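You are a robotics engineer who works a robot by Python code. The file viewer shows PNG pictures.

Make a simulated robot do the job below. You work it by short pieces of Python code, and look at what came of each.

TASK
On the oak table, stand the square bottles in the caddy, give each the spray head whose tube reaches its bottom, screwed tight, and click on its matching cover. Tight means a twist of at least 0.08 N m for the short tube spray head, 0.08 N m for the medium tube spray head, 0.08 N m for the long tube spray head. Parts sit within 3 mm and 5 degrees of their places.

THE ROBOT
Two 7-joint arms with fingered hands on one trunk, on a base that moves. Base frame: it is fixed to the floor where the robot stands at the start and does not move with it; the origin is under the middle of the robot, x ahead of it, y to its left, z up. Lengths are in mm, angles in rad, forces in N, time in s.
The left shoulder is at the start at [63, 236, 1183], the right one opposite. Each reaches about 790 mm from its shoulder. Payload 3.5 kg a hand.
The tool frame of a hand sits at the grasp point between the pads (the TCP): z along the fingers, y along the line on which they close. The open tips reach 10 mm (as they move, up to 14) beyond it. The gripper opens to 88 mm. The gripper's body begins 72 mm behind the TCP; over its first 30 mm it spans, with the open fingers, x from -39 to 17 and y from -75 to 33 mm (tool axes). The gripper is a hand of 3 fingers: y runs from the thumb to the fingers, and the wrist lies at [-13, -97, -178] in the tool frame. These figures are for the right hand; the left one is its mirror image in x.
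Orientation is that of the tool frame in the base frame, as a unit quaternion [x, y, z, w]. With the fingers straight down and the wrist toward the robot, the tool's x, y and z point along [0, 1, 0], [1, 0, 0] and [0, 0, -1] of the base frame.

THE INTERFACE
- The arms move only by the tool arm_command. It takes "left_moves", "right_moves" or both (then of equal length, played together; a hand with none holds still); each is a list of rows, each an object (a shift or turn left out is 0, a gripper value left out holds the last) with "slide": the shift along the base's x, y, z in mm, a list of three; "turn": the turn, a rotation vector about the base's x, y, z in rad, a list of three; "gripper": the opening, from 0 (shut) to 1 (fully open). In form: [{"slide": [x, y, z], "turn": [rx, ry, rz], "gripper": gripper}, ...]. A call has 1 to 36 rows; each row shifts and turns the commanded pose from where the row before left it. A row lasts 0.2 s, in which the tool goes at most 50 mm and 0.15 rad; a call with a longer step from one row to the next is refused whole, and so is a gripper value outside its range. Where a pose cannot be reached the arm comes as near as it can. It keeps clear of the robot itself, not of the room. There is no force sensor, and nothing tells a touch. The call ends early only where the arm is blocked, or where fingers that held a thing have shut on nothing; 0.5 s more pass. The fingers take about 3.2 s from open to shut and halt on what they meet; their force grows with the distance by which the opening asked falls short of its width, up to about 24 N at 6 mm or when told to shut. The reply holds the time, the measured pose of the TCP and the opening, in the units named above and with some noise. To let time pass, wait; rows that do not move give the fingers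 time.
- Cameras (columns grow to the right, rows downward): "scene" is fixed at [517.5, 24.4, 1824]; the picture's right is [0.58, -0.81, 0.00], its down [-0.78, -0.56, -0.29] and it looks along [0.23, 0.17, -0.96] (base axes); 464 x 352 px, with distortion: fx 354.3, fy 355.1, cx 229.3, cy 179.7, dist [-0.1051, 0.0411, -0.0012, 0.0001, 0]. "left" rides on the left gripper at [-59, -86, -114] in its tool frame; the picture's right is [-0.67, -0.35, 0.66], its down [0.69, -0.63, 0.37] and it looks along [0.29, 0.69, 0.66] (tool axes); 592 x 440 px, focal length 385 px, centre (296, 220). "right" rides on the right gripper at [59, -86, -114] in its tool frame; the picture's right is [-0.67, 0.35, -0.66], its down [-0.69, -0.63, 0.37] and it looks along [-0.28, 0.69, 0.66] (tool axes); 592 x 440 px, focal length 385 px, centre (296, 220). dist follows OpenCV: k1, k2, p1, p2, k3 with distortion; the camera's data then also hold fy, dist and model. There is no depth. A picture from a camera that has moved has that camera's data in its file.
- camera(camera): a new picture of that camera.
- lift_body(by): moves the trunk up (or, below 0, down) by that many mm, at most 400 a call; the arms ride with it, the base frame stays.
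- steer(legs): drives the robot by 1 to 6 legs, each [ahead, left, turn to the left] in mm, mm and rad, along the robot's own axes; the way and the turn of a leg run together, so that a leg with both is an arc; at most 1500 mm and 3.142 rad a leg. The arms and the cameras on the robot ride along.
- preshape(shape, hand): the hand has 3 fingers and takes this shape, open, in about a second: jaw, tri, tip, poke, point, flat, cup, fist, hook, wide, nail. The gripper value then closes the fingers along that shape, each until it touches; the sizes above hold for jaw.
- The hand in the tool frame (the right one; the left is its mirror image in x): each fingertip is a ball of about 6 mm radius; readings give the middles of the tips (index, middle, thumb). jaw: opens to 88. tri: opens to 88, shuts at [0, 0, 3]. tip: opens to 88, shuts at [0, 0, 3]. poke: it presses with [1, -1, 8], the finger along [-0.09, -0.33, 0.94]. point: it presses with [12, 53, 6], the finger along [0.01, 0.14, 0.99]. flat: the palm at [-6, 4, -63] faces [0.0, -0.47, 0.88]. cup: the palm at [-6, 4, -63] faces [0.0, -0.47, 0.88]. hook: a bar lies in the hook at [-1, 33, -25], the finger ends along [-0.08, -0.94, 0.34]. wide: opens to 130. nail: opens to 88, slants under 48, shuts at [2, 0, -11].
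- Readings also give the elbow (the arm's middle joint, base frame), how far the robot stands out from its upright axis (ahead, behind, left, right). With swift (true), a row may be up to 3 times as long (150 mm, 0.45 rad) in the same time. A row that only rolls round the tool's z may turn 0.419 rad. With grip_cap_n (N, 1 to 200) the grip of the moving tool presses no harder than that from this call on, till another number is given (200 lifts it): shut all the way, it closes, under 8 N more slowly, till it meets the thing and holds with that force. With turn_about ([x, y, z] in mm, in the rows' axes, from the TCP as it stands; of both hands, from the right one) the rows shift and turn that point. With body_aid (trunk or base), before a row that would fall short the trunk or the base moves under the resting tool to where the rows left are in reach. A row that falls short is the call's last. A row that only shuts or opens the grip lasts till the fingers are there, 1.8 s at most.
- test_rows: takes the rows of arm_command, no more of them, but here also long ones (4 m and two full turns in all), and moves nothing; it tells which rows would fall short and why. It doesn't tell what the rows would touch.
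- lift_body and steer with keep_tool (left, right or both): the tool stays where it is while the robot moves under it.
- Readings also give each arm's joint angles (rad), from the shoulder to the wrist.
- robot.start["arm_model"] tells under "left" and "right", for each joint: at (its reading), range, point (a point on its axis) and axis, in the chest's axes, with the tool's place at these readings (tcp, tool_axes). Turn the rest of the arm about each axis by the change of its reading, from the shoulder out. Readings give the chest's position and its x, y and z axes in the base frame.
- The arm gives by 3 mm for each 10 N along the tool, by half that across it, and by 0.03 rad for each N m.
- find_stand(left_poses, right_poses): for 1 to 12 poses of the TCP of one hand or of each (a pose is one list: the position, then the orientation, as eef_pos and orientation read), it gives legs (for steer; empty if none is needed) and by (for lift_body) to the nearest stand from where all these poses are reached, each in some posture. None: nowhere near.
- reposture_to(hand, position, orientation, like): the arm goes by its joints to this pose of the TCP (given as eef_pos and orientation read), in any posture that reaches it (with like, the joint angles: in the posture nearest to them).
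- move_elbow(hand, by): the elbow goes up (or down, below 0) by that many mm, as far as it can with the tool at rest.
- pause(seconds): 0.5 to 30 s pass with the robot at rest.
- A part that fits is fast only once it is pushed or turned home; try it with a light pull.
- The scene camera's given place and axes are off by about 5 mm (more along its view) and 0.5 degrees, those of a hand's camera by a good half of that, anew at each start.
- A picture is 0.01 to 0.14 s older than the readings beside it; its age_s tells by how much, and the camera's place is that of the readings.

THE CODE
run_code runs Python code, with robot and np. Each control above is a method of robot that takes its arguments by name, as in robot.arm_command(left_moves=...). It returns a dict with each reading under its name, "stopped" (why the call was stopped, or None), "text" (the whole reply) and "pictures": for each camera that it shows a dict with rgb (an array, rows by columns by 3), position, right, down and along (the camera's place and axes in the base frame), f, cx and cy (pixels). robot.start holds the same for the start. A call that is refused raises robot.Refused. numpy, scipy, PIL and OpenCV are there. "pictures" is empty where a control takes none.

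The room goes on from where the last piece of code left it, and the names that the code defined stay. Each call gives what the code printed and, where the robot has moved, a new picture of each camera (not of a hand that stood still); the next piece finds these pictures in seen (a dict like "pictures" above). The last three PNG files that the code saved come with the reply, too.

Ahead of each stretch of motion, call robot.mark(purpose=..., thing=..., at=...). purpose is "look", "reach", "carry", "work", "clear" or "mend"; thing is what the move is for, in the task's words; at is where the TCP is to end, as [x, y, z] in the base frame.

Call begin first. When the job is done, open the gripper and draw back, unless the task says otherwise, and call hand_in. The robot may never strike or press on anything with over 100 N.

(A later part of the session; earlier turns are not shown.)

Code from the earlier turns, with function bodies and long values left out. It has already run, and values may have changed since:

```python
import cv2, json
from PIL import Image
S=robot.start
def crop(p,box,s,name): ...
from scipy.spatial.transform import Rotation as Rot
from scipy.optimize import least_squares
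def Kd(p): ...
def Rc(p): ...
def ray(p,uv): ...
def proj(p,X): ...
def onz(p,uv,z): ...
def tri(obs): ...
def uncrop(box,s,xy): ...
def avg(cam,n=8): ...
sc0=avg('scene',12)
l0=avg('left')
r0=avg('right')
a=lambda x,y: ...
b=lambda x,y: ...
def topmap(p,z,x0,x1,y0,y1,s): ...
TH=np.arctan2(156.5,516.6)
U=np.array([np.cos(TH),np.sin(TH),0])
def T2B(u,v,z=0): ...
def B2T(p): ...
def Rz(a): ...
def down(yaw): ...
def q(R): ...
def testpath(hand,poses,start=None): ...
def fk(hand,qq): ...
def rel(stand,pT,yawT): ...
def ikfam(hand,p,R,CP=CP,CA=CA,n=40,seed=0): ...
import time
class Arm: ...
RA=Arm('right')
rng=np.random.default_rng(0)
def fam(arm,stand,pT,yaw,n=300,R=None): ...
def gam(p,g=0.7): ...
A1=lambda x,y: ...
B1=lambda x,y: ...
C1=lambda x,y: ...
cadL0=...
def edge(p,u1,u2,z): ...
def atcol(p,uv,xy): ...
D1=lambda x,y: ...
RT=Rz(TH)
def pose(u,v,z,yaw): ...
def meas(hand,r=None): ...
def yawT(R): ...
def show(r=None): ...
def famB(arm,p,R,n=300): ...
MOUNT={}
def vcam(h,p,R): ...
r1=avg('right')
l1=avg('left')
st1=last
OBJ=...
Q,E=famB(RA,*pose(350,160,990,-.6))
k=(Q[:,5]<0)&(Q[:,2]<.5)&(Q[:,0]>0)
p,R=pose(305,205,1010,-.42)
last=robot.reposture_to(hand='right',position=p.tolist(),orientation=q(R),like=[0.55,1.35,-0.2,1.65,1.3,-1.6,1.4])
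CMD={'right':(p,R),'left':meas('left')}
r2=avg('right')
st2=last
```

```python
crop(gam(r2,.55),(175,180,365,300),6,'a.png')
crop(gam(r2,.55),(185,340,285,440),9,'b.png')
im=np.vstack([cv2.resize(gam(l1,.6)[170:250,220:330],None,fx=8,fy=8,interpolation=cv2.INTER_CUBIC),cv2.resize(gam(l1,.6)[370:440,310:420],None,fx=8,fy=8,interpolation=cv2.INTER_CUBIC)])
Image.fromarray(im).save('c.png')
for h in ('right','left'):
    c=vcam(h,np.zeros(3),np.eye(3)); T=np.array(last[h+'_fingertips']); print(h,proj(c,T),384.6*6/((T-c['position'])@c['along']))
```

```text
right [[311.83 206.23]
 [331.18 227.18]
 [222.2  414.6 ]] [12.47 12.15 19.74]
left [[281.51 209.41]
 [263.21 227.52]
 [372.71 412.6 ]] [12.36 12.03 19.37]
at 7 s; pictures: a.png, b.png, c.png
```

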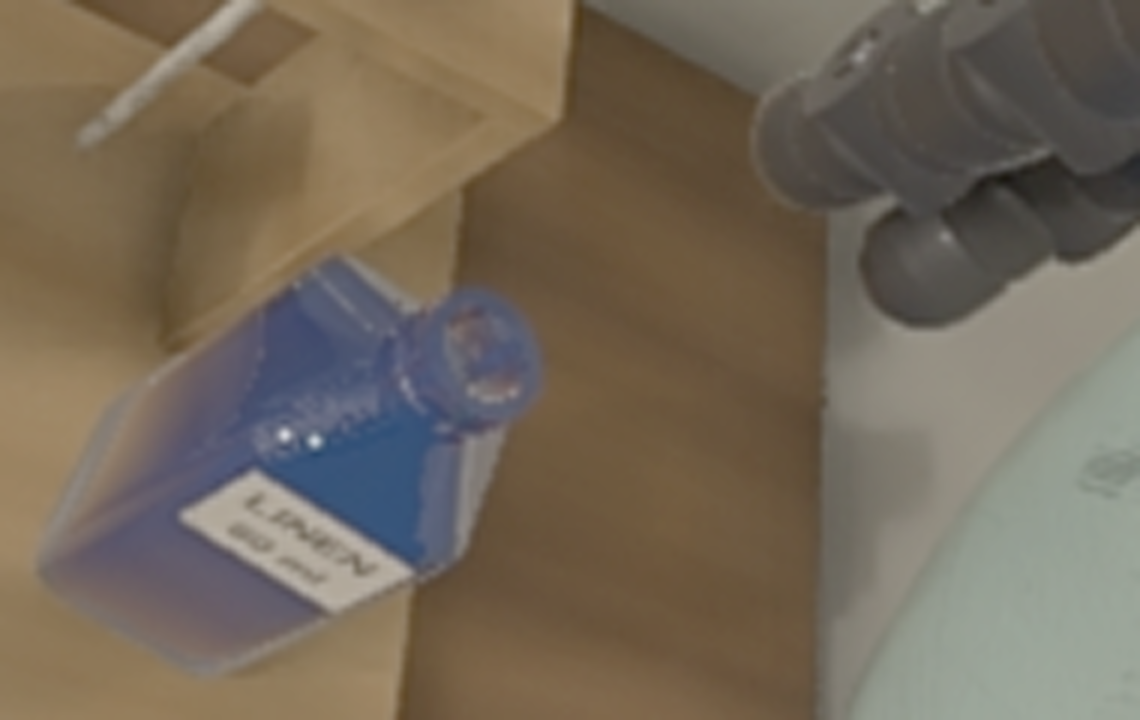

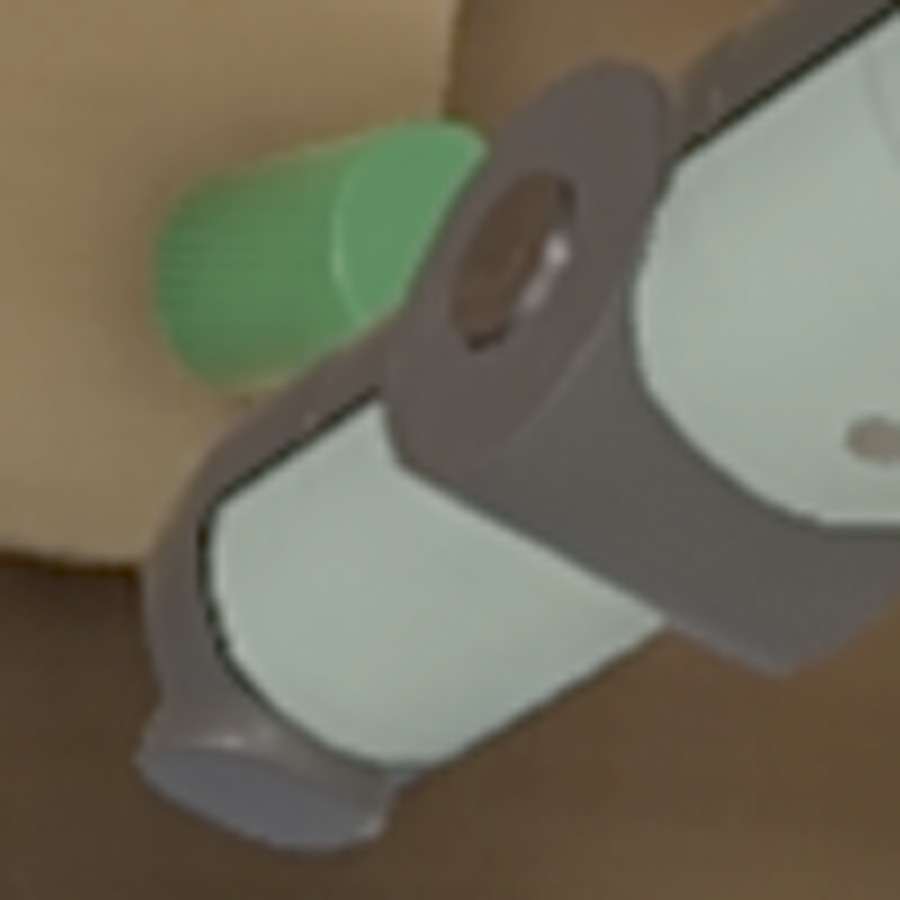

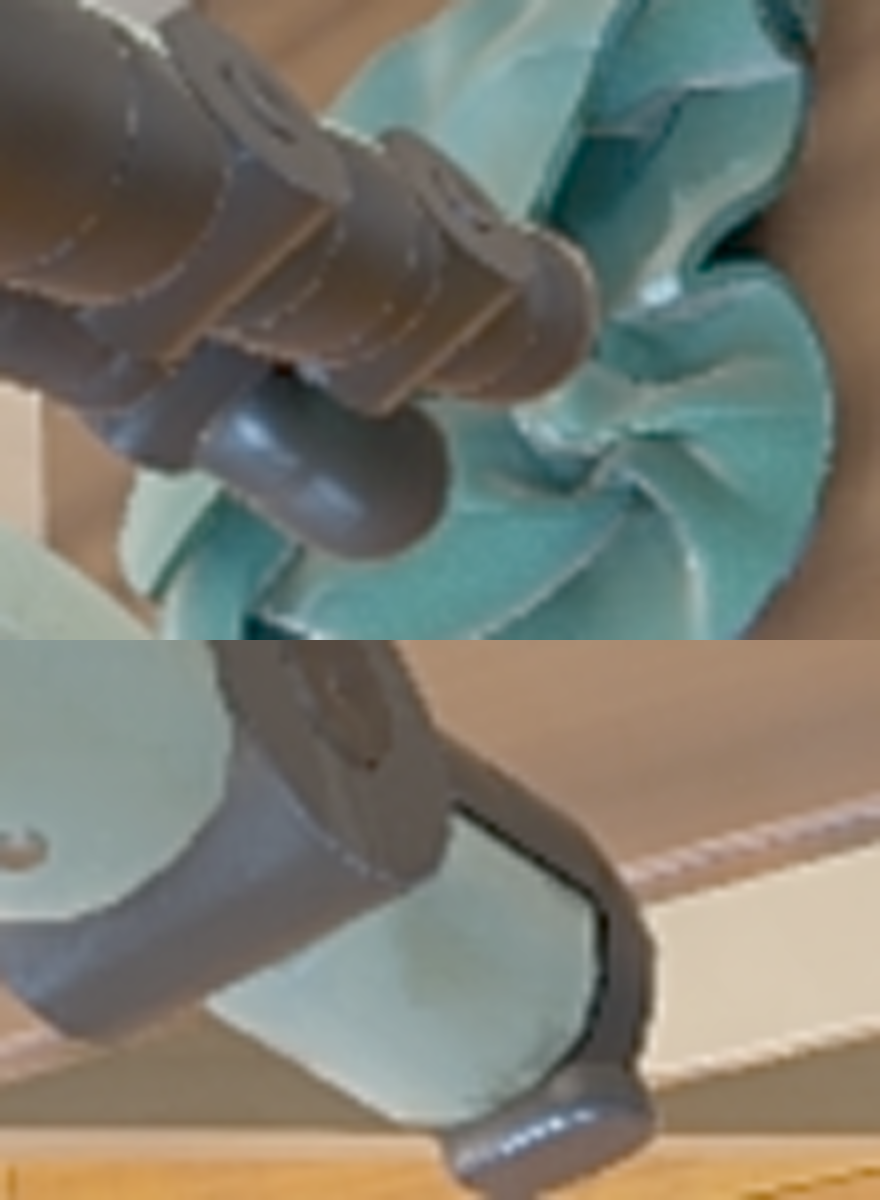

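```python
MS={'left':[],'right':[]}
def addmount(h,c,st):
    p,R=meas(h,st); MS[h].append((R.T@(c['position']-p),R.T@Rc(c)))
    Mx=np.diag([-1,1,1.])
    al=MS['right']+[(Mx@t,Mx@M@Mx) for t,M in MS['left']]
    t=np.mean([x[0] for x in al],0); M=Rot.from_matrix([x[1] for x in al]).mean().as_matrix()
    MOUNT['right']=(t,M); MOUNT['left']=(Mx@t,Mx@M@Mx)
for h,c,st in [('right',r0,S),('left',l0,S),('right',r1,st1),('left',l1,st1),('right',r2,st2),('left',seen['left'],st2)]: addmount(h,c,st)
print(MOUNT['right'][0])
IM={'sc0':('scene',sc0),'l0':('left',l0),'r0':('right',r0),'r2':('right',r2)}
OBS=[]
def add(im,f,sig=0.5,**kw):
    for k,v in kw.items(): OBS.append((im,k,np.array(f(*v)),sig))
mk=lambda box,s:(lambda x,y:uncrop(box,s,(x,y)))
add('sc0',D1,h1=(489,163),h2=(680,220),h3=(868,280),rc=(254,502),bc=(572,645),gc=(848,852),bFL=(55,710),bBR=(988,438),bBL=(222,208),rBL=(388,138),rBR=(937,308),bn=(873,533))
add('sc0',a,o0=(150,541),o1=(89,650),o2=(381,796),o3=(435,682),s0=(157,583),s1=(131,630),s2=(180,655),s3=(205,606),m0=(241,620),m1=(210,675),m2=(268,704),m3=(297,646),l0=(335,659),l1=(299,725),l2=(366,759),l3=(400,690))
add('l0',C1,**{k+str(i):v[i] for k,v in cadL0.items() for i in range(4)})
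add('l0',A1,h1=(103,107),gn=(424,213),rn=(177,572),rc=(588,678),bc=(961,180),bBL=(232,850),t3=(790,60),rBL=(103,385))
add('l0',b,bFL=(405,458))
add('r0',B1,lTL=(877,286),lTR=(964,378),lBR=(916,430),lBL=(831,344),bc=(572,275),gc=(895,659),bn=(1008,237),t3=(795,237),bBR=(1020,392),rBR=(1095,52))
add('r0',mk((0,0),4),o3=(110,425),bFL=(148,8))
add('r2',mk((0,0),3),h1=(305,82),h2=(594,264),h3=(815,402),bc=(357,854),rBL=(114,66),rBR=(816,480),gn=(195,442),t3=(567,611))
add('r2',mk((175,180),6),bn=(486,355),lTL=(256,468),lTR=(416,572),lBR=(336,616),lBL=(178,517))
add('sc0',D1,sig=1,rn=(293,220))
TIPS=[('right',st2['right_fingertips'][0],(310.9,203.4),1.),('right',st2['right_fingertips'][1],(329.2,223.2),1.),('right',st2['right_fingertips'][2],(218,406.5),3.),
      ('left',st2['left_fingertips'][0],(283.6,209.3),1.),('left',st2['left_fingertips'][1],(264.9,228.6),1.)]
CAL={k:np.zeros(6) for k in ('scene','left','right')}
def fix(cam,p,cal=None):
    x=(cal or CAL)[cam]; C=Rc(p); d=dict(p); d['position']=np.array(p['position'])+C@x[:3]
    C=C@Rot.from_rotvec(x[3:]/1000).as_matrix(); d['right'],d['down'],d['along']=C.T; return d
PT={}; EXTRA=[]
def bundle(verbose=True):
    names=sorted({k for _,k,_,_ in OBS if sum(o[1]==k for o in OBS)>1})
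    X0=[tri([(fix(*IM[im]),uv) for im,k,uv,s in OBS if k==n])[0] for n in names]
    ob=[o for o in OBS if o[1] in names]; cams=list(CAL)
    grp={im:[o for o in ob if o[0]==im] for im in IM}; grp={k:v for k,v in grp.items() if v}
    def f(x,det=False):
        cal={c:x[6*i:6*i+6] for i,c in enumerate(cams)}; X=dict(zip(names,x[18:].reshape(-1,3))); r=[]
        for im,g in grp.items():
            e=proj(fix(*IM[im],cal),[X[o[1]] for o in g])-np.array([o[2] for o in g])
            if det: print(im,'rms %.2f'%np.sqrt((e**2).mean()),{o[1]:ee.round(1).tolist() for o,ee in zip(g,e) if abs(ee).max()>1})
            r.append((e/np.array([o[3] for o in g])[:,None]).ravel())
        for h,T,uv,s in TIPS:
            e=proj(fix(h,vcam(h,np.zeros(3),np.eye(3)),cal),T)[0]-uv; r.append(e/s)
            if det: print('tip',h,e)
        for c in cams: r.append(cal[c]/(np.array([4,4,8,7,7,7.])*(1 if c=='scene' else .55)))
        for g in EXTRA: r.append(g(X,cal))
        return np.concatenate(r)
    s=least_squares(f,np.r_[np.concatenate([CAL[c] for c in cams]),np.ravel(X0)],loss='soft_l1',f_scale=2)
    sd=np.sqrt(np.diag(np.linalg.inv(s.jac.T@s.jac)))
    for i,c in enumerate(cams): CAL[c]=s.x[6*i:6*i+6]; print(c,CAL[c],'+-',sd[6*i:6*i+6])
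    PT.update(zip(names,s.x[18:].reshape(-1,3))); f(s.x,True)
    if verbose:
        for i,n in enumerate(names): print(n,B2T(PT[n]),sd[18+3*i:21+3*i])
def flat(keys,sig=.2):
    def g(X,cal):
        z=np.array([X[k][2] for k in keys if k in X]); return (z-z.mean())/sig
    return g
EXTRA+=[flat([k+str(i) for k in 'osml' for i in range(4)]),flat(['h1','h2','h3']),flat(['rc','bc','gc']),flat(['bFL','bBL','bBR']),flat(['rBL','rBR']),flat(['lTL','lTR']),flat(['lBL','lBR'])]
bundle()
```

```text
[  58.02  -86.72 -114.07]
scene [-0.2  -1.07 -3.01  4.48  1.63  9.78] +- [3.28 3.44 2.97 3.41 3.27 2.36]
left [-0.97 -1.03 -0.66  1.25  0.69 -2.87] +- [0.61 0.57 2.12 2.01 2.33 2.52]
right [-0.57  1.24 -0.61 -2.19  1.79  5.21] +- [0.52 0.49 1.37 2.04 2.1  2.17]
sc0 rms 0.19 {}
l0 rms 0.16 {}
r0 rms 0.20 {}
r2 rms 0.12 {}
tip right [-0.77 -0.47]
tip right [0.15 0.49]
tip right [4.11 0.75]
tip left [-0.25  0.61]
tip left [ 0.05 -0.66]
bBL [482.48 376.5  806.71] [2.52 1.28 2.28]
bBR [481.33  97.   806.68] [2.54 1.33 2.28]
bFL [284.55 377.6  806.66] [1.73 1.05 2.27]
bc [347.54 221.4  839.61] [1.09 0.91 1.73]
bn [392.69 145.48 895.24] [1.43 1.04 1.77]
gc [306.7  117.99 839.58] [1.7  1.18 1.75]
gn [389.59 288.38 911.78] [1.48 0.77 1.95]
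h1 [447.35 297.47 950.18] [1.82 0.79 1.73]
h2 [446.74 237.18 950.16] [1.89 0.75 1.74]
h3 [446.39 177.16 950.16] [1.98 0.93 1.74]
l0 [126.97 373.76 830.35] [1.61 1.04 1.89]
l1 [ 84.3  380.3  830.35] [1.53 1.06 1.89]
l2 [ 78.35 338.29 830.36] [1.49 1.14 1.89]
l3 [120.23 331.93 830.35] [1.57 1.11 1.89]
lBL [378.19 162.99 849.28] [1.19 1.03 1.69]
lBR [371.62 136.01 849.28] [1.19 1.11 1.69]
lTL [378.81 163.09 869.83] [1.22 1.01 1.66]
lTR [372.23 136.14 869.79] [1.22 1.09 1.66]
m0 [132.26 431.42 830.36] [1.68 1.   1.89]
m1 [ 95.89 437.26 830.36] [1.6  1.   1.89]
m2 [ 90.57 401.02 830.35] [1.55 1.03 1.89]
m3 [126.82 395.45 830.35] [1.62 1.02 1.89]
o0 [159.09 497.35 830.35] [1.81 1.03 1.89]
o1 [ 87.48 508.03 830.35] [1.66 1.03 1.89]
o2 [ 61.49 325.27 830.35] [1.44 1.19 1.89]
o3 [132.43 315.23 830.36] [1.38 1.   1.88]
rBL [469.36 328.58 907.5 ] [1.63 0.86 1.76]
rBR [466.79 145.28 907.5 ] [1.76 1.01 1.76]
rc [362.47 335.33 839.59] [1.81 1.06 1.75]
rn [445.79 351.83 881.71] [4.83 1.15 3.44]
s0 [137.14 483.59 830.36] [1.74 1.01 1.89]
s1 [106.12 488.51 830.36] [1.68 1.01 1.89]
s2 [101.7  457.39 830.36] [1.63 1.   1.89]
s3 [132.23 453.64 830.35] [1.69 0.99 1.89]
t3 [448.31 176.12 819.68] [1.71 1.05 2.23]
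at 7 s; pictures: none, as the robot has not moved
```

```python
from scipy.spatial.transform import Slerp
from scipy.ndimage import gaussian_filter1d
def path(start,wps,vmax=40,wmax=.135,blend=15):
    P=[start[0]]+[w[0] for w in wps]; Rs=Rot.from_matrix([start[1]]+[w[1] for w in wps])
    L=[max(np.linalg.norm(P[i+1]-P[i])/vmax,(Rs[i+1]*Rs[i].inv()).magnitude()/wmax,1e-6) for i in range(len(wps))]
    s=np.r_[0,np.cumsum(L)]; ss=np.linspace(0,s[-1],600)
    X=np.array([np.interp(ss,s,np.array(P)[:,k]) for k in range(3)]).T
    if len(wps)>1 and blend>0:
        sg=min(blend/vmax/s[-1]*600,100); Xp=np.r_[2*X[0]-X[:0:-1],X,2*X[-1]-X[-2::-1]]
        X=gaussian_filter1d(Xp,sg,axis=0)[599:1199]
    sl=Slerp(s,Rs)
    return s[-1],lambda f:(np.array([np.interp(f*s[-1],ss,X[:,k]) for k in range(3)]),sl(np.clip(f*s[-1],0,s[-1])).as_matrix())
def plan(right=None,left=None,gr=None,gl=None,gat=0,**kw):
    ps={h:path(CMD[h],w,**kw) for h,w in (('right',right),('left',left)) if w}
    L=max(v[0] for v in ps.values())
    w=np.array([1.]) if L<=.5 else np.r_[.5,np.ones(max(0,int(np.ceil(L-1)))),.5]
    fr=np.r_[0,np.cumsum(w)/w.sum()]; out={};poses={}
    for h,(l,fn) in ps.items():
        pp=[fn(f) for f in fr]; poses[h]=pp
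        rows=[{'slide':(pp[i+1][0]-pp[i][0]).tolist(),'turn':Rot.from_matrix(pp[i+1][1]@pp[i][1].T).as_rotvec().tolist()} for i in range(len(w))]
        g=gr if h=='right' else gl
        if g is not None: rows[min(gat,len(rows)-1)]['gripper']=float(g/88)
        out[h+'_moves']=rows
    return out,poses
def go(right=None,left=None,extra={},quiet=False,**kw):
    global last
    out,poses=plan(right,left,**kw)
    t=robot.test_rows(**out)['text']
    if 'fall short' in t: raise RuntimeError(t)
    last=robot.arm_command(**out,**extra)
    for h in poses: CMD[h]=poses[h][-1]
    if not quiet: show()
    if last['stopped']: print(last['text']); raise RuntimeError('stopped')
def true(h,c=None):
    c=c or robot.camera(camera=h)['pictures'][h]; t,M=MOUNT[h]; R=Rc(c)@M.T; return np.array(c['position'])-R@t,R
def strue(h='right',c=None):
    p,R=true(h,c); print(h,'cam-derived',B2T(p),'yaw %.3f'%yawT(R),'tilt',1000*(RT.T@R[:,2])[:2],'cmd',B2T(CMD[h][0]))
CMD['left']=true('left')
for pp in [(70,590,900,-.85),(50,580,900,-.75),(45,580,890,-.7)]:
    cc=vcam('left',*pose(*pp)); print(pp,B2T(cc['position']),[proj(cc,T2B(*v))[0].round().astype(int).tolist() for v in [(119,471,830),(119,471,920),(102,356,830),(102,356,910),(102,356,1000)]])
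    print(robot.test_rows(**plan(left=[pose(*pp)])[0])['text'].split('\n')[0])
print(B2T(onz(sc0,(140,193),870)),B2T(tri([(fix('scene',sc0),(186/3,428/3)),(fix('left',l1),(436,205))])[0]),B2T(tri([(fix('scene',sc0),(590/3,322/3)),(fix('right',r1),(240,279))])[0]))
```

```text
(70, 590, 900, -0.85) [ -30.83  616.86 1014.07] [[349, 145], [256, 65], [387, 13], [324, -78], [210, -241]]
every row is in reach
(50, 580, 900, -0.75) [ -53.    596.66 1014.07] [[338, 153], [244, 76], [389, 17], [326, -74], [211, -240]]
every row is in reach
(45, 580, 890, -0.7) [ -58.71  591.49 1004.07] [[331, 141], [233, 59], [390, 1], [324, -98], [202, -281]]
every row is in reach
[103.13 651.21 870.  ] [189.29 960.17 842.38] [418.95 596.43 855.84]
at 7 s; pictures: scene
```

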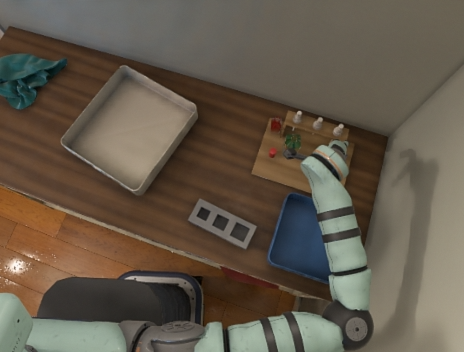

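```python
def lookpose(h,camT,tgtT,px,roll=0):
    t,M=MOUNT[h]; d=np.array([(px[0]-296)/384.6,(px[1]-220)/384.6,1]); d/=np.linalg.norm(d)
    dt=M@d; w=T2B(*tgtT)-T2B(*camT); w/=np.linalg.norm(w)
    R=Rot.align_vectors([w,[0,0,-1]],[dt,[0,0,1]],weights=[1e4,1])[0].as_matrix()
    R=Rot.from_rotvec(w*roll).as_matrix()@R
    return T2B(*camT)-R@t,R
for camT,px,roll in [((-40,610,1000),(450,130),0),((-40,610,1000),(430,130),0.3),((-50,600,1010),(440,130),0.0)]:
    pl=lookpose('left',camT,(110,415,885),px,roll); cc=vcam('left',*pl)
    print('tcp',B2T(pl[0]),'z',RT.T@pl[1][:,2],'tips',[B2T(pl[0]+pl[1]@np.array(v)).round() for v in [(0,56,3),(0,-56,3),(13,-97,-178)]])
    print([proj(cc,T2B(*v))[0].round().astype(int).tolist() for v in [(87,508,830),(61,325,830),(119,471,830),(119,471,980),(102,356,830),(102,356,910),(102,356,1000)]])
    print(robot.test_rows(**plan(left=[pl])[0])['text'].split('\n')[0])
```

```text
tcp [ 88.27 565.04 926.36] z [ 0.25 -0.33 -0.91] tips [array([128., 531., 946.]), array([ 50., 597., 901.]), array([ -16.,  690., 1048.])]
[[483, 305], [602, 79], [455, 253], [297, 73], [528, 128], [470, 40], [389, -84]]
every row is in reach
tcp [ 93.66 555.97 944.2 ] z [ 0.4 -0.2 -0.9] tips [array([123., 512., 964.]), array([ 67., 599., 920.]), array([ -16.,  673., 1068.])]
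[[527, 285], [553, 38], [479, 243], [271, 127], [502, 104], [418, 45], [307, -33]]
left hand would fall short: row 5 (row 5: joint 4, 6 at its end (1 is at the shoulder); short by 41.0 mm and 0.105 rad; another posture of the arm reaches the last pose; with body_aid the robot looks for a place from which the rows are in reach)
tcp [ 77.88 562.7  931.55] z [ 0.24 -0.28 -0.93] tips [array([120., 530., 949.]), array([ 38., 594., 909.]), array([ -28.,  678., 1061.])]
[[469, 302], [591, 75], [444, 249], [288, 83], [518, 123], [461, 38], [379, -85]]
every row is in reach
at 7 s; pictures: scene
```

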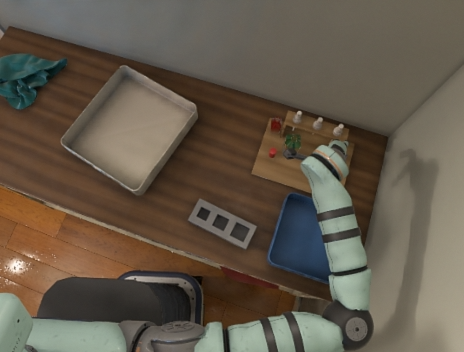

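```python
PL=lookpose('left',(-60,630,1015),(110,415,885),(440,160),-0.05); cc=vcam('left',*PL)
print('tcp',B2T(PL[0]),[B2T(PL[0]+PL[1]@np.array(v)).round() for v in [(0,56,3),(0,-56,3),(13,-97,-178)]])
print([proj(cc,T2B(*v))[0].round().astype(int).tolist() for v in [(87,508,830),(61,325,830),(119,471,830),(119,471,980),(102,356,830),(102,356,910),(102,356,1000)]])
def grasp(u,v,z,yaw,dx=-1.2,dy=-0.3):
    p,R=pose(u,v,z,yaw); return p-R@np.array([dx,dy,0]),R
robot.mark(purpose='reach',thing='blue square bottle',at=grasp(392.5,145.5,893,-.6)[0].tolist())
mid=(PL[0]+0.25*(CMD['left'][0]-PL[0])+[0,0,25],Slerp([0,1],Rot.from_matrix([CMD['left'][1],PL[1]]))(0.75).as_matrix())
go(right=[grasp(380,153,960,-.57),grasp(392.5,145.5,915,-.6)],left=[mid,PL],gr=32,gl=30)
strue();strue('left')
r3=avg('right');l3=avg('left');st3=last
crop(gam(r3,.6),(130,170,390,400),4.5,'a.png')
crop(gam(l3,.8),(380,80,592,330),5,'b.png')
```

```text
tcp [ 67.32 576.55 945.5 ] [array([105., 542., 967.]), array([ 31., 609., 918.]), array([ -33.,  710., 1061.])]
[[472, 313], [571, 117], [446, 268], [309, 113], [509, 158], [456, 83], [385, -19]]
Traceback (most recent call last):
  File "code19", line 9, in <module>
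    go(right=[grasp(380,153,960,-.57),grasp(392.5,145.5,915,-.6)],left=[mid,PL],gr=32,gl=30)
    ~~^^^^^^^^^^^^^^^^^^^^^^^^^^^^^^^^^^^^^^^^^^^^^^^^^^^^^^^^^^^^^^^^^^^^^^^^^^^^^^^^^^^^^^
  File "code17", line 30, in go
    if 'fall short' in t: raise RuntimeError(t)
                          ^^^^^^^^^^^^^^^^^^^^^
RuntimeError: left hand would fall short: row 4, 5 (row 4: joint 4 at its end (1 is at the shoulder); short by 10.0 mm and 0.017 rad; another posture of the arm reaches the last pose; with body_aid the robot looks for a place from which the rows are in reach)
left fingertips at the last pose, as now bent (base frame): [[598.0, 267.0, 965.0], [605.0, 278.0, 964.0], [519.0, 310.0, 922.0]]
right fingertips at the last pose, as now bent (base frame): [[1046.0, -37.0, 913.0], [1043.0, -51.0, 912.0], [950.0, -12.0, 914.0]]
at 7 s; pictures: scene
```

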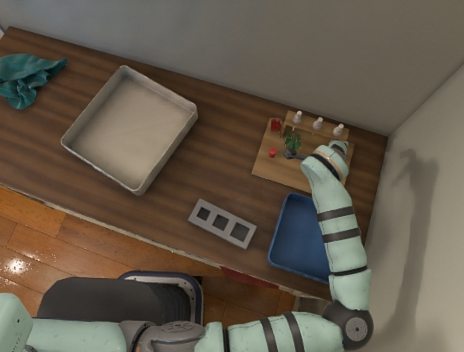

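```python
mid=(PL[0]+0.55*(CMD['left'][0]-PL[0])+45*U,Slerp([0,1],Rot.from_matrix([CMD['left'][1],PL[1]]))(0.45).as_matrix())
go(right=[grasp(380,153,960,-.57),grasp(392.5,145.5,915,-.6)],left=[mid,PL],gr=32,gl=30,blend=20)
strue();strue('left')
r3=avg('right');l3=avg('left');st3=last
crop(gam(r3,.6),(130,170,390,400),4.5,'a.png')
crop(gam(l3,.8),(380,80,592,330),5,'b.png')
```

```text
t 10.6 stopped None chest [-304.97  596.44 1176.9 ]
right [393.15 144.73 914.8 ] yaw -0.602 tilt(mrad) [-1.23 -2.55] w 32.7 elbow [  14.  179. 1090.] q [ 0.66  1.17 -0.31  1.07  1.11 -1.37  1.22]
left [ 67.28 577.71 945.7 ] yaw -0.730 tilt(mrad) [ 250.68 -374.28] w 31.0 elbow [-126.  974.  990.] q [ 0.91  0.45 -1.09  2.13  0.69 -1.07  1.01]
tips [[4.6, 21.7, 3.5], [-8.7, 22.6, 4.0], [-0.3, -22.7, 2.1]]
right cam-derived [394.62 143.31 914.31] yaw -0.603 tilt [-3.87 -2.3 ] cmd [393.43 146.32 915.  ]
left cam-derived [ 66.93 577.73 946.82] yaw -0.731 tilt [ 249.51 -371.79] cmd [ 67.32 576.55 945.5 ]
at 11 s; pictures: scene, right, left, a.png, b.png
```

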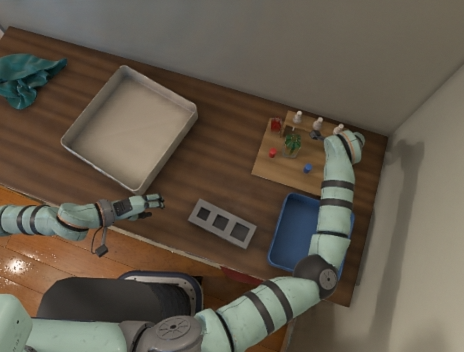

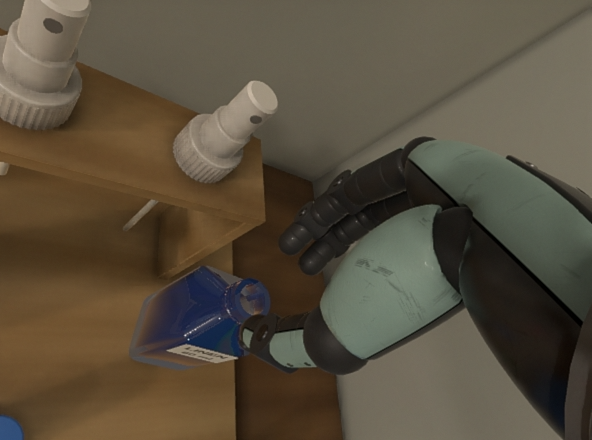

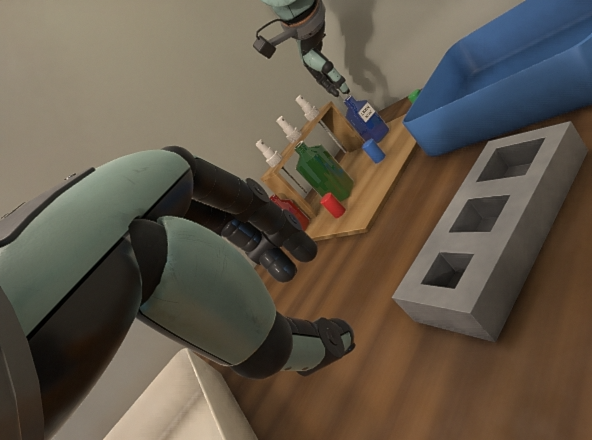

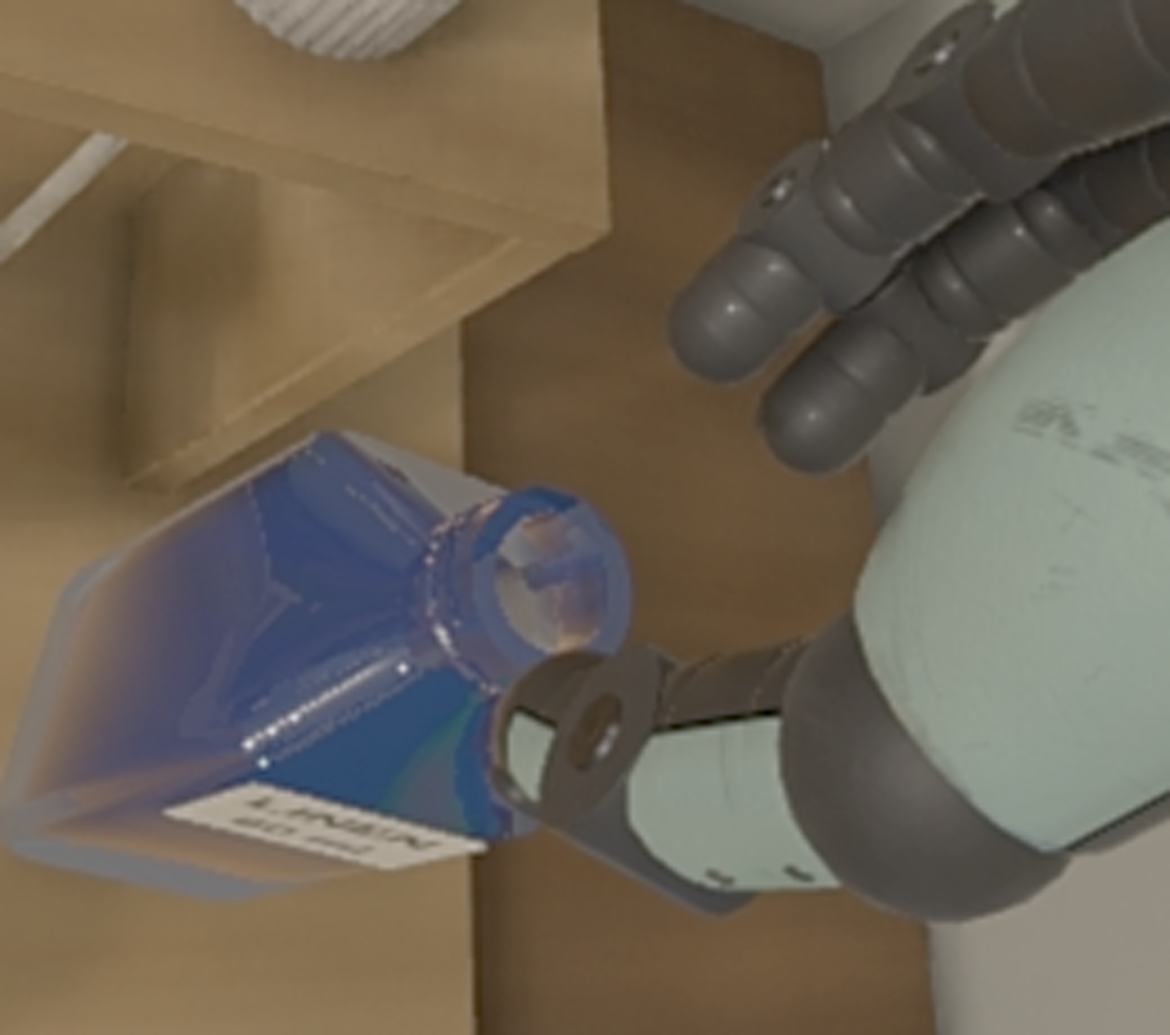

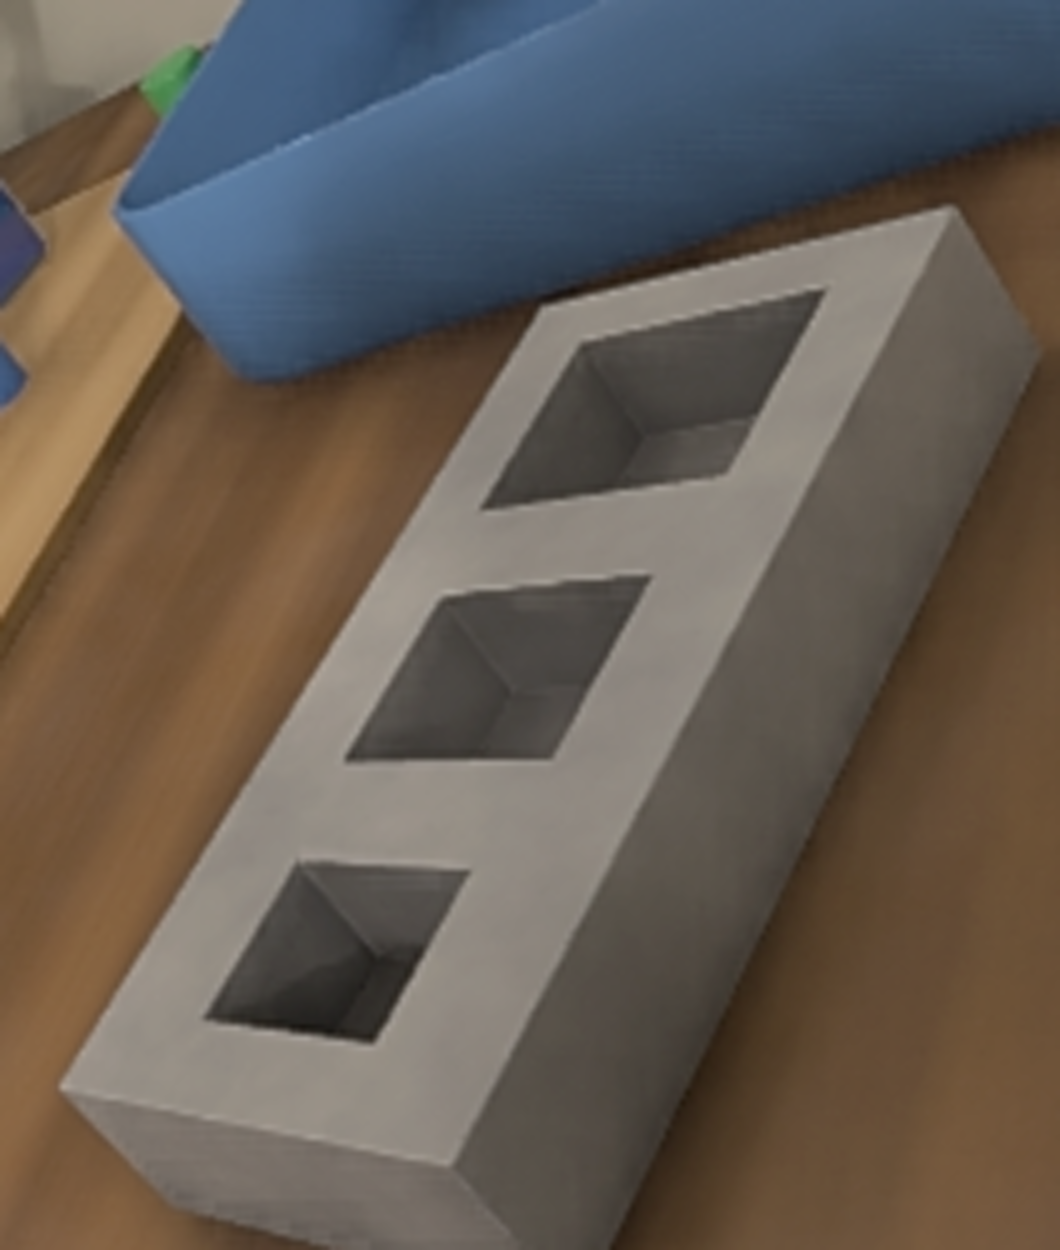

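```python
print(last['pictures'].keys())
for h in ('right','left'):
    for c_ in (last['pictures'].get(h),seen[h],robot.camera(camera=h)['pictures'][h]):
        if c_: strue(h,c_)
time.sleep(1.0)
strue();strue('left')
r3=avg('right');l3=avg('left')
crop(gam(r3,.6),(130,170,390,400),4.5,'a.png')
crop(gam(l3,.8),(240,70,430,245),6,'b.png')
crop(gam(r3,.8),(110,60,300,240),6,'c.png')
```

```text
dict_keys([])
right cam-derived [394.62 143.31 914.31] yaw -0.603 tilt [-3.87 -2.3 ] cmd [393.43 146.32 915.  ]
right cam-derived [394.62 143.31 914.31] yaw -0.603 tilt [-3.87 -2.3 ] cmd [393.43 146.32 915.  ]
left cam-derived [ 66.93 577.73 946.82] yaw -0.731 tilt [ 249.51 -371.79] cmd [ 67.32 576.55 945.5 ]
left cam-derived [ 66.93 577.73 946.82] yaw -0.731 tilt [ 249.51 -371.79] cmd [ 67.32 576.55 945.5 ]
right cam-derived [394.62 143.31 914.31] yaw -0.603 tilt [-3.87 -2.3 ] cmd [393.43 146.32 915.  ]
left cam-derived [ 66.93 577.73 946.82] yaw -0.731 tilt [ 249.51 -371.79] cmd [ 67.32 576.55 945.5 ]
at 11 s; pictures: a.png, b.png, c.png
```

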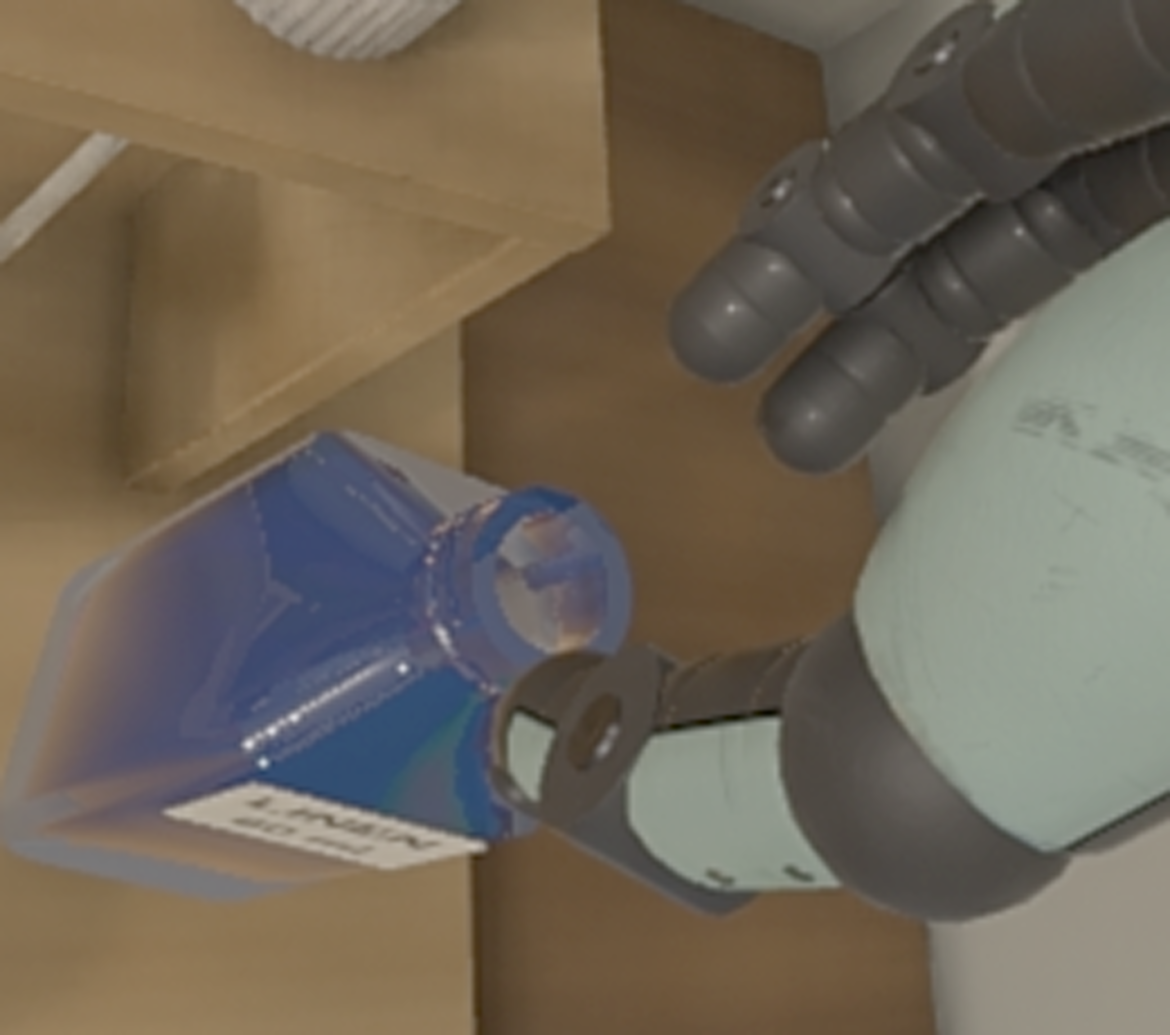

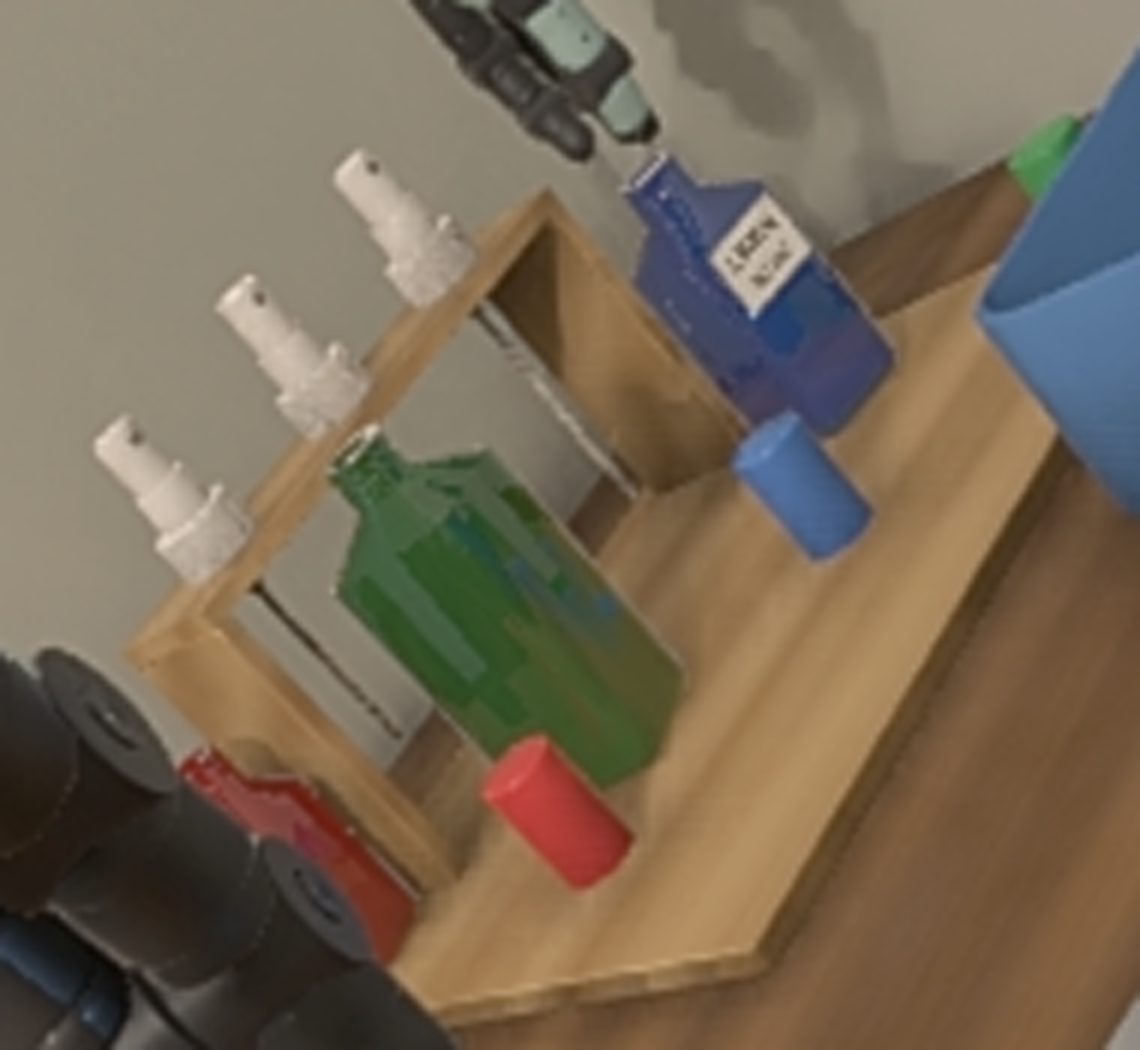

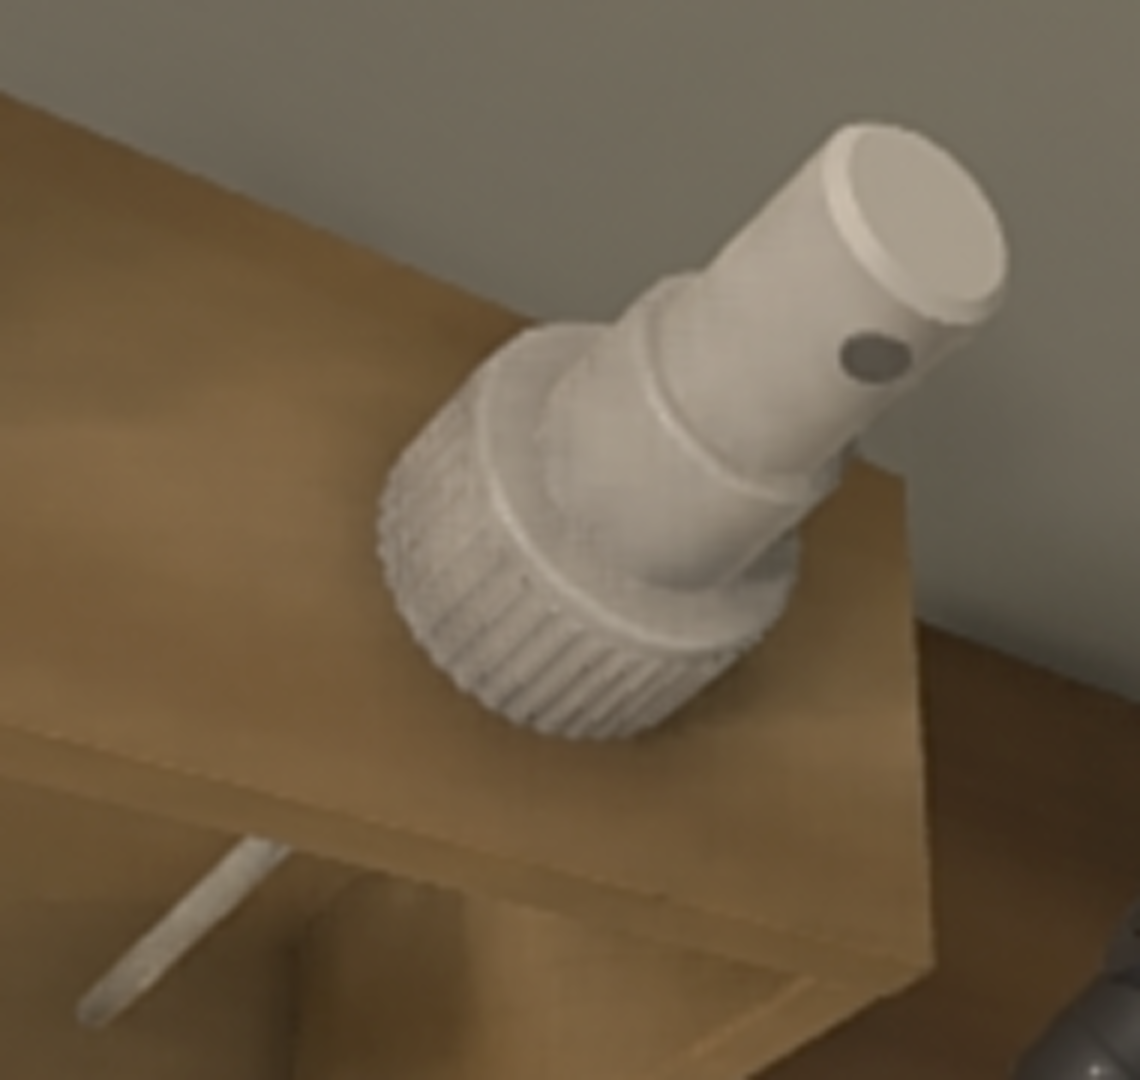

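```python
addmount('right',r3,st3);addmount('left',l3,st3);print(MOUNT['right'][0],[x[0] for x in MS['right']+MS['left']])
IM.update(r3=('right',r3),l3=('left',l3))
E3=mk((130,170),4.5)
add('r3',E3,bn=(553,583),lTL=(256,783),lTR=(488,847),lBR=(386,870),lBL=(163,812))
add('r3',mk((110,60),6),h3=(922,216),t3=(88,1018),rBR=(906,478),rFR=(934,965))
add('r2',mk((175,180),6),rFR=(563,118))
add('l3',mk((380,80),5),o0=(60,1086),o1=(452,1166),o2=(953,204),o3=(541,309),s0=(203,1019),s1=(376,1043),s2=(472,871),s3=(299,860),m0=(343,762),m1=(553,759),m2=(653,573),m3=(441,598),l0=(481,510),l1=(728,473),l2=(826,288),l3=(578,347))
add('l3',mk((240,70),6),h1=(113,434),h2=(235,292),h3=(350,166),bn=(645,171),gn=(356,452),rn=(198,763),rc=(516,768),bc=(766,441),lTL=(707,259),lTR=(766,193),lBR=(812,248),lBL=(753,317),t3=(637,496),t1=(400,739),rBL=(123,652),bFL=(756,953))
add('l0',A1,sig=1,t1=(440,487))
TIPS+=[('right',st3['right_fingertips'][0],E3(727,323),1.),('right',st3['right_fingertips'][1],E3(817,415),1.)]
OFF={}
def fixim(im,cal=None,off=None):
    cam,p=IM[im]; cal=dict(cal or CAL); off=OFF if off is None else off
    cal[cam]=cal[cam]+off.get(im,0); return fix(cam,p,cal)
def bundle(verbose=True,sp=.7,sr=1.2):
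    names=sorted({k for _,k,_,_ in OBS if sum(o[1]==k for o in OBS)>1})
    X0=[tri([(fixim(im),uv) for im,k,uv,s in OBS if k==n])[0] for n in names]
    ob=[o for o in OBS if o[1] in names]; cams=list(CAL)
    grp={im:[o for o in ob if o[0]==im] for im in IM}; grp={k:v for k,v in grp.items() if v}
    ims=[i for i in grp if IM[i][0]!='scene']; n0=18+6*len(ims)
    def f(x,det=False):
        cal={c:x[6*i:6*i+6] for i,c in enumerate(cams)}; off=dict(zip(ims,x[18:n0].reshape(-1,6))); X=dict(zip(names,x[n0:].reshape(-1,3))); r=[]
        for im,g in grp.items():
            e=proj(fixim(im,cal,off),[X[o[1]] for o in g])-np.array([o[2] for o in g])
            if det: print(im,'rms %.2f'%np.sqrt((e**2).mean()),off.get(im),{o[1]:ee.round(1).tolist() for o,ee in zip(g,e) if abs(ee).max()>1})
            r.append((e/np.array([o[3] for o in g])[:,None]/.6).ravel())
        for h,T,uv,s in TIPS:
            e=proj(fix(h,vcam(h,np.zeros(3),np.eye(3)),cal),T)[0]-uv; r.append(e/s)
            if det: print('tip',h,e)
        for c in cams: r.append(cal[c]/(np.array([4,4,8,7,7,7.])*(1 if c=='scene' else .55)))
        for i in ims: r.append(off[i]/np.array([sp]*3+[sr]*3))
        for g in EXTRA: r.append(g(X,cal))
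        return np.concatenate(r)
    s=least_squares(f,np.r_[np.concatenate([CAL[c] for c in cams]),np.zeros(6*len(ims)),np.ravel(X0)],max_nfev=8)
    sd=np.sqrt(np.diag(np.linalg.inv(s.jac.T@s.jac)))
    for i,c in enumerate(cams): CAL[c]=s.x[6*i:6*i+6]; print(c,CAL[c],'+-',sd[6*i:6*i+6])
    OFF.update(zip(ims,s.x[18:n0].reshape(-1,6)))
    PT.update(zip(names,s.x[n0:].reshape(-1,3))); f(s.x,True); print('cost',s.cost)
    if verbose:
        for i,n in enumerate(names):
            if not(n[0] in 'osml' and n[1] in '0123'): print(n,B2T(PT[n]),sd[n0+3*i:n0+3+3*i])
    for k in 'osml':
        X=np.array([B2T(PT[k+str(i)]) for i in range(4)]); d=np.roll(X,-1,0)-X
        print(k,X.mean(0),np.linalg.norm(d,axis=1),1000*(np.arctan2(d[:,1],d[:,0])%(np.pi/2)-np.pi/2))
bundle(False,.05,.1)
bundle()
def toolof(im):
    h=IM[im][0]; c0=fix(h,vcam(h,np.zeros(3),np.eye(3))); c=fixim(im); R=Rc(c)@Rc(c0).T; return c['position']-R@c0['position'],R
p,R=toolof('r3'); print(B2T(p),'neck in tool',R.T@(PT['bn']-p))
```

```text
[  58.06  -86.36 -114.18] [array([  57.98,  -86.42, -112.72]), array([  57.8 ,  -86.85, -113.49]), array([  57.93,  -86.41, -114.31]), array([  57.91,  -84.39, -113.7 ]), array([ -59.19,  -86.16, -114.53]), array([ -58.5 ,  -87.91, -113.95]), array([ -56.73,  -86.59, -115.39]), array([ -58.46,  -86.17, -115.35])]
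scene [-2.97  0.95 -4.89  5.19  3.8   6.96] +- [2.85 3.04 1.43 2.96 2.78 1.1 ]
left [-0.53 -1.42 -3.39 -0.76  0.89 -4.08] +- [0.35 0.44 0.75 1.09 0.79 0.95]
right [-1.95  1.58 -1.36 -1.28  5.88  2.28] +- [0.26 0.25 0.47 0.7  0.69 0.93]
sc0 rms 0.20 None {}
l0 rms 0.29 [-0.01  0.    0.01 -0.01 -0.01 -0.01] {'rn': [1.0, -0.1]}
r0 rms 0.27 [-0.    0.   -0.   -0.01 -0.01 -0.  ] {}
r2 rms 0.28 [ 0.03 -0.01  0.01  0.01  0.04  0.  ] {}
r3 rms 0.24 [-0.03  0.01 -0.   -0.01 -0.02  0.  ] {}
l3 rms 0.21 [ 0.01 -0.   -0.01  0.02  0.01  0.01] {}
tip right [ 0.22 -0.34]
tip right [0.95 0.62]
tip right [ 6.19 -0.28]
tip left [-0.78  1.15]
tip left [-0.24 -0.41]
tip right [-1.17  1.06]
tip right [-1.4  -0.76]
cost 92.79459906066111
o [108.71 411.   831.01] [ 72.16 184.84  71.75 184.12] [-147.11 -140.89 -137.06 -143.1 ]
s [117.43 470.67 830.98] [31.72 31.07 31.06 31.06] [-146.32 -139.91 -145.9  -161.1 ]
m [109.5  416.07 830.98] [37.44 37.14 37.27 36.7 ] [-149.94 -142.53 -138.31 -147.23]
l [100.68 355.64 831.  ] [43.46 42.56 43.24 42.22] [-146.75 -136.53 -138.97 -141.72]
scene [-1.9   0.36 -3.5   4.95  2.83  8.19] +- [2.92 3.07 2.1  3.02 2.89 1.73]
left [-0.82 -1.12 -2.2  -0.2   1.13 -2.94] +- [0.48 0.53 1.53 1.93 1.59 1.56]
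right [-1.3   1.56 -0.79 -1.81  2.18  2.6 ] +- [0.4  0.38 1.07 1.77 1.89 1.81]
sc0 rms 0.19 None {}
l0 rms 0.28 [ 0.   -0.25  0.31 -0.08  0.26 -0.48] {}
r0 rms 0.27 [ 0.47 -0.27 -0.18 -0.09  0.63  0.18] {}
r2 rms 0.27 [ 0.27  0.09  0.15  0.33 -0.37  0.06] {}
r3 rms 0.24 [-0.55  0.11 -0.05 -0.35  0.16  0.07] {}
l3 rms 0.21 [ 0.2   0.13 -0.39  0.05  0.01  0.18] {}
tip right [ 0.37 -0.55]
tip right [1.2  0.47]
tip right [5.32 0.34]
tip left [-0.36  0.7 ]
tip left [ 0.07 -0.72]
tip right [-1.22  0.99]
tip right [-1.33 -0.78]
cost 87.3475613154096
bBL [482.28 376.63 805.75] [1.5  0.96 1.14]
bBR [482.24  97.02 805.68] [1.58 0.98 1.14]
bFL [284.33 377.82 805.59] [1.07 0.66 1.11]
bc [346.91 221.55 839.55] [0.95 0.69 1.01]
bn [392.21 145.99 895.32] [0.98 0.77 0.99]
gc [306.54 118.09 839.49] [1.13 0.82 1.03]
gn [388.85 288.55 911.35] [1.   0.66 0.96]
h1 [446.07 297.87 950.25] [1.13 0.71 0.94]
h2 [445.67 237.8  950.28] [1.14 0.72 0.95]
h3 [445.7  177.72 950.2 ] [1.17 0.76 0.95]
lBL [377.9  162.92 849.3 ] [0.96 0.74 1.02]
lBR [371.48 136.61 849.22] [0.96 0.78 1.02]
lTL [377.77 163.35 870.41] [0.95 0.73 0.99]
lTR [371.5  137.14 870.13] [0.95 0.77 0.99]
rBL [468.19 328.9  907.37] [1.17 0.76 1.01]
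rBR [467.06 145.6  907.35] [1.21 0.82 1.02]
rFR [424.09 145.97 907.51] [1.4  1.01 1.49]
rc [361.84 335.67 839.48] [1.22 0.71 1.02]
rn [445.5  350.48 879.56] [1.86 0.81 1.18]
t1 [446.79 298.16 837.04] [3.7  1.25 1.7 ]
t3 [446.21 177.05 820.89] [1.15 0.79 1.18]
o [109.27 411.22 830.67] [ 72.12 184.57  71.69 183.86] [-148.18 -142.23 -138.27 -144.57]
s [118.05 470.79 830.64] [31.7  31.02 31.04 31.02] [-147.4  -141.45 -147.04 -162.74]
m [110.06 416.27 830.64] [37.42 37.08 37.24 36.65] [-151.1  -143.95 -139.53 -148.73]
l [101.16 355.95 830.66] [43.43 42.49 43.2  42.15] [-147.98 -137.76 -140.23 -143.05]
[394.26 143.87 913.87] neck in tool [ 0.65 -2.87 18.55]
at 11 s; pictures: none, as the robot has not moved
```

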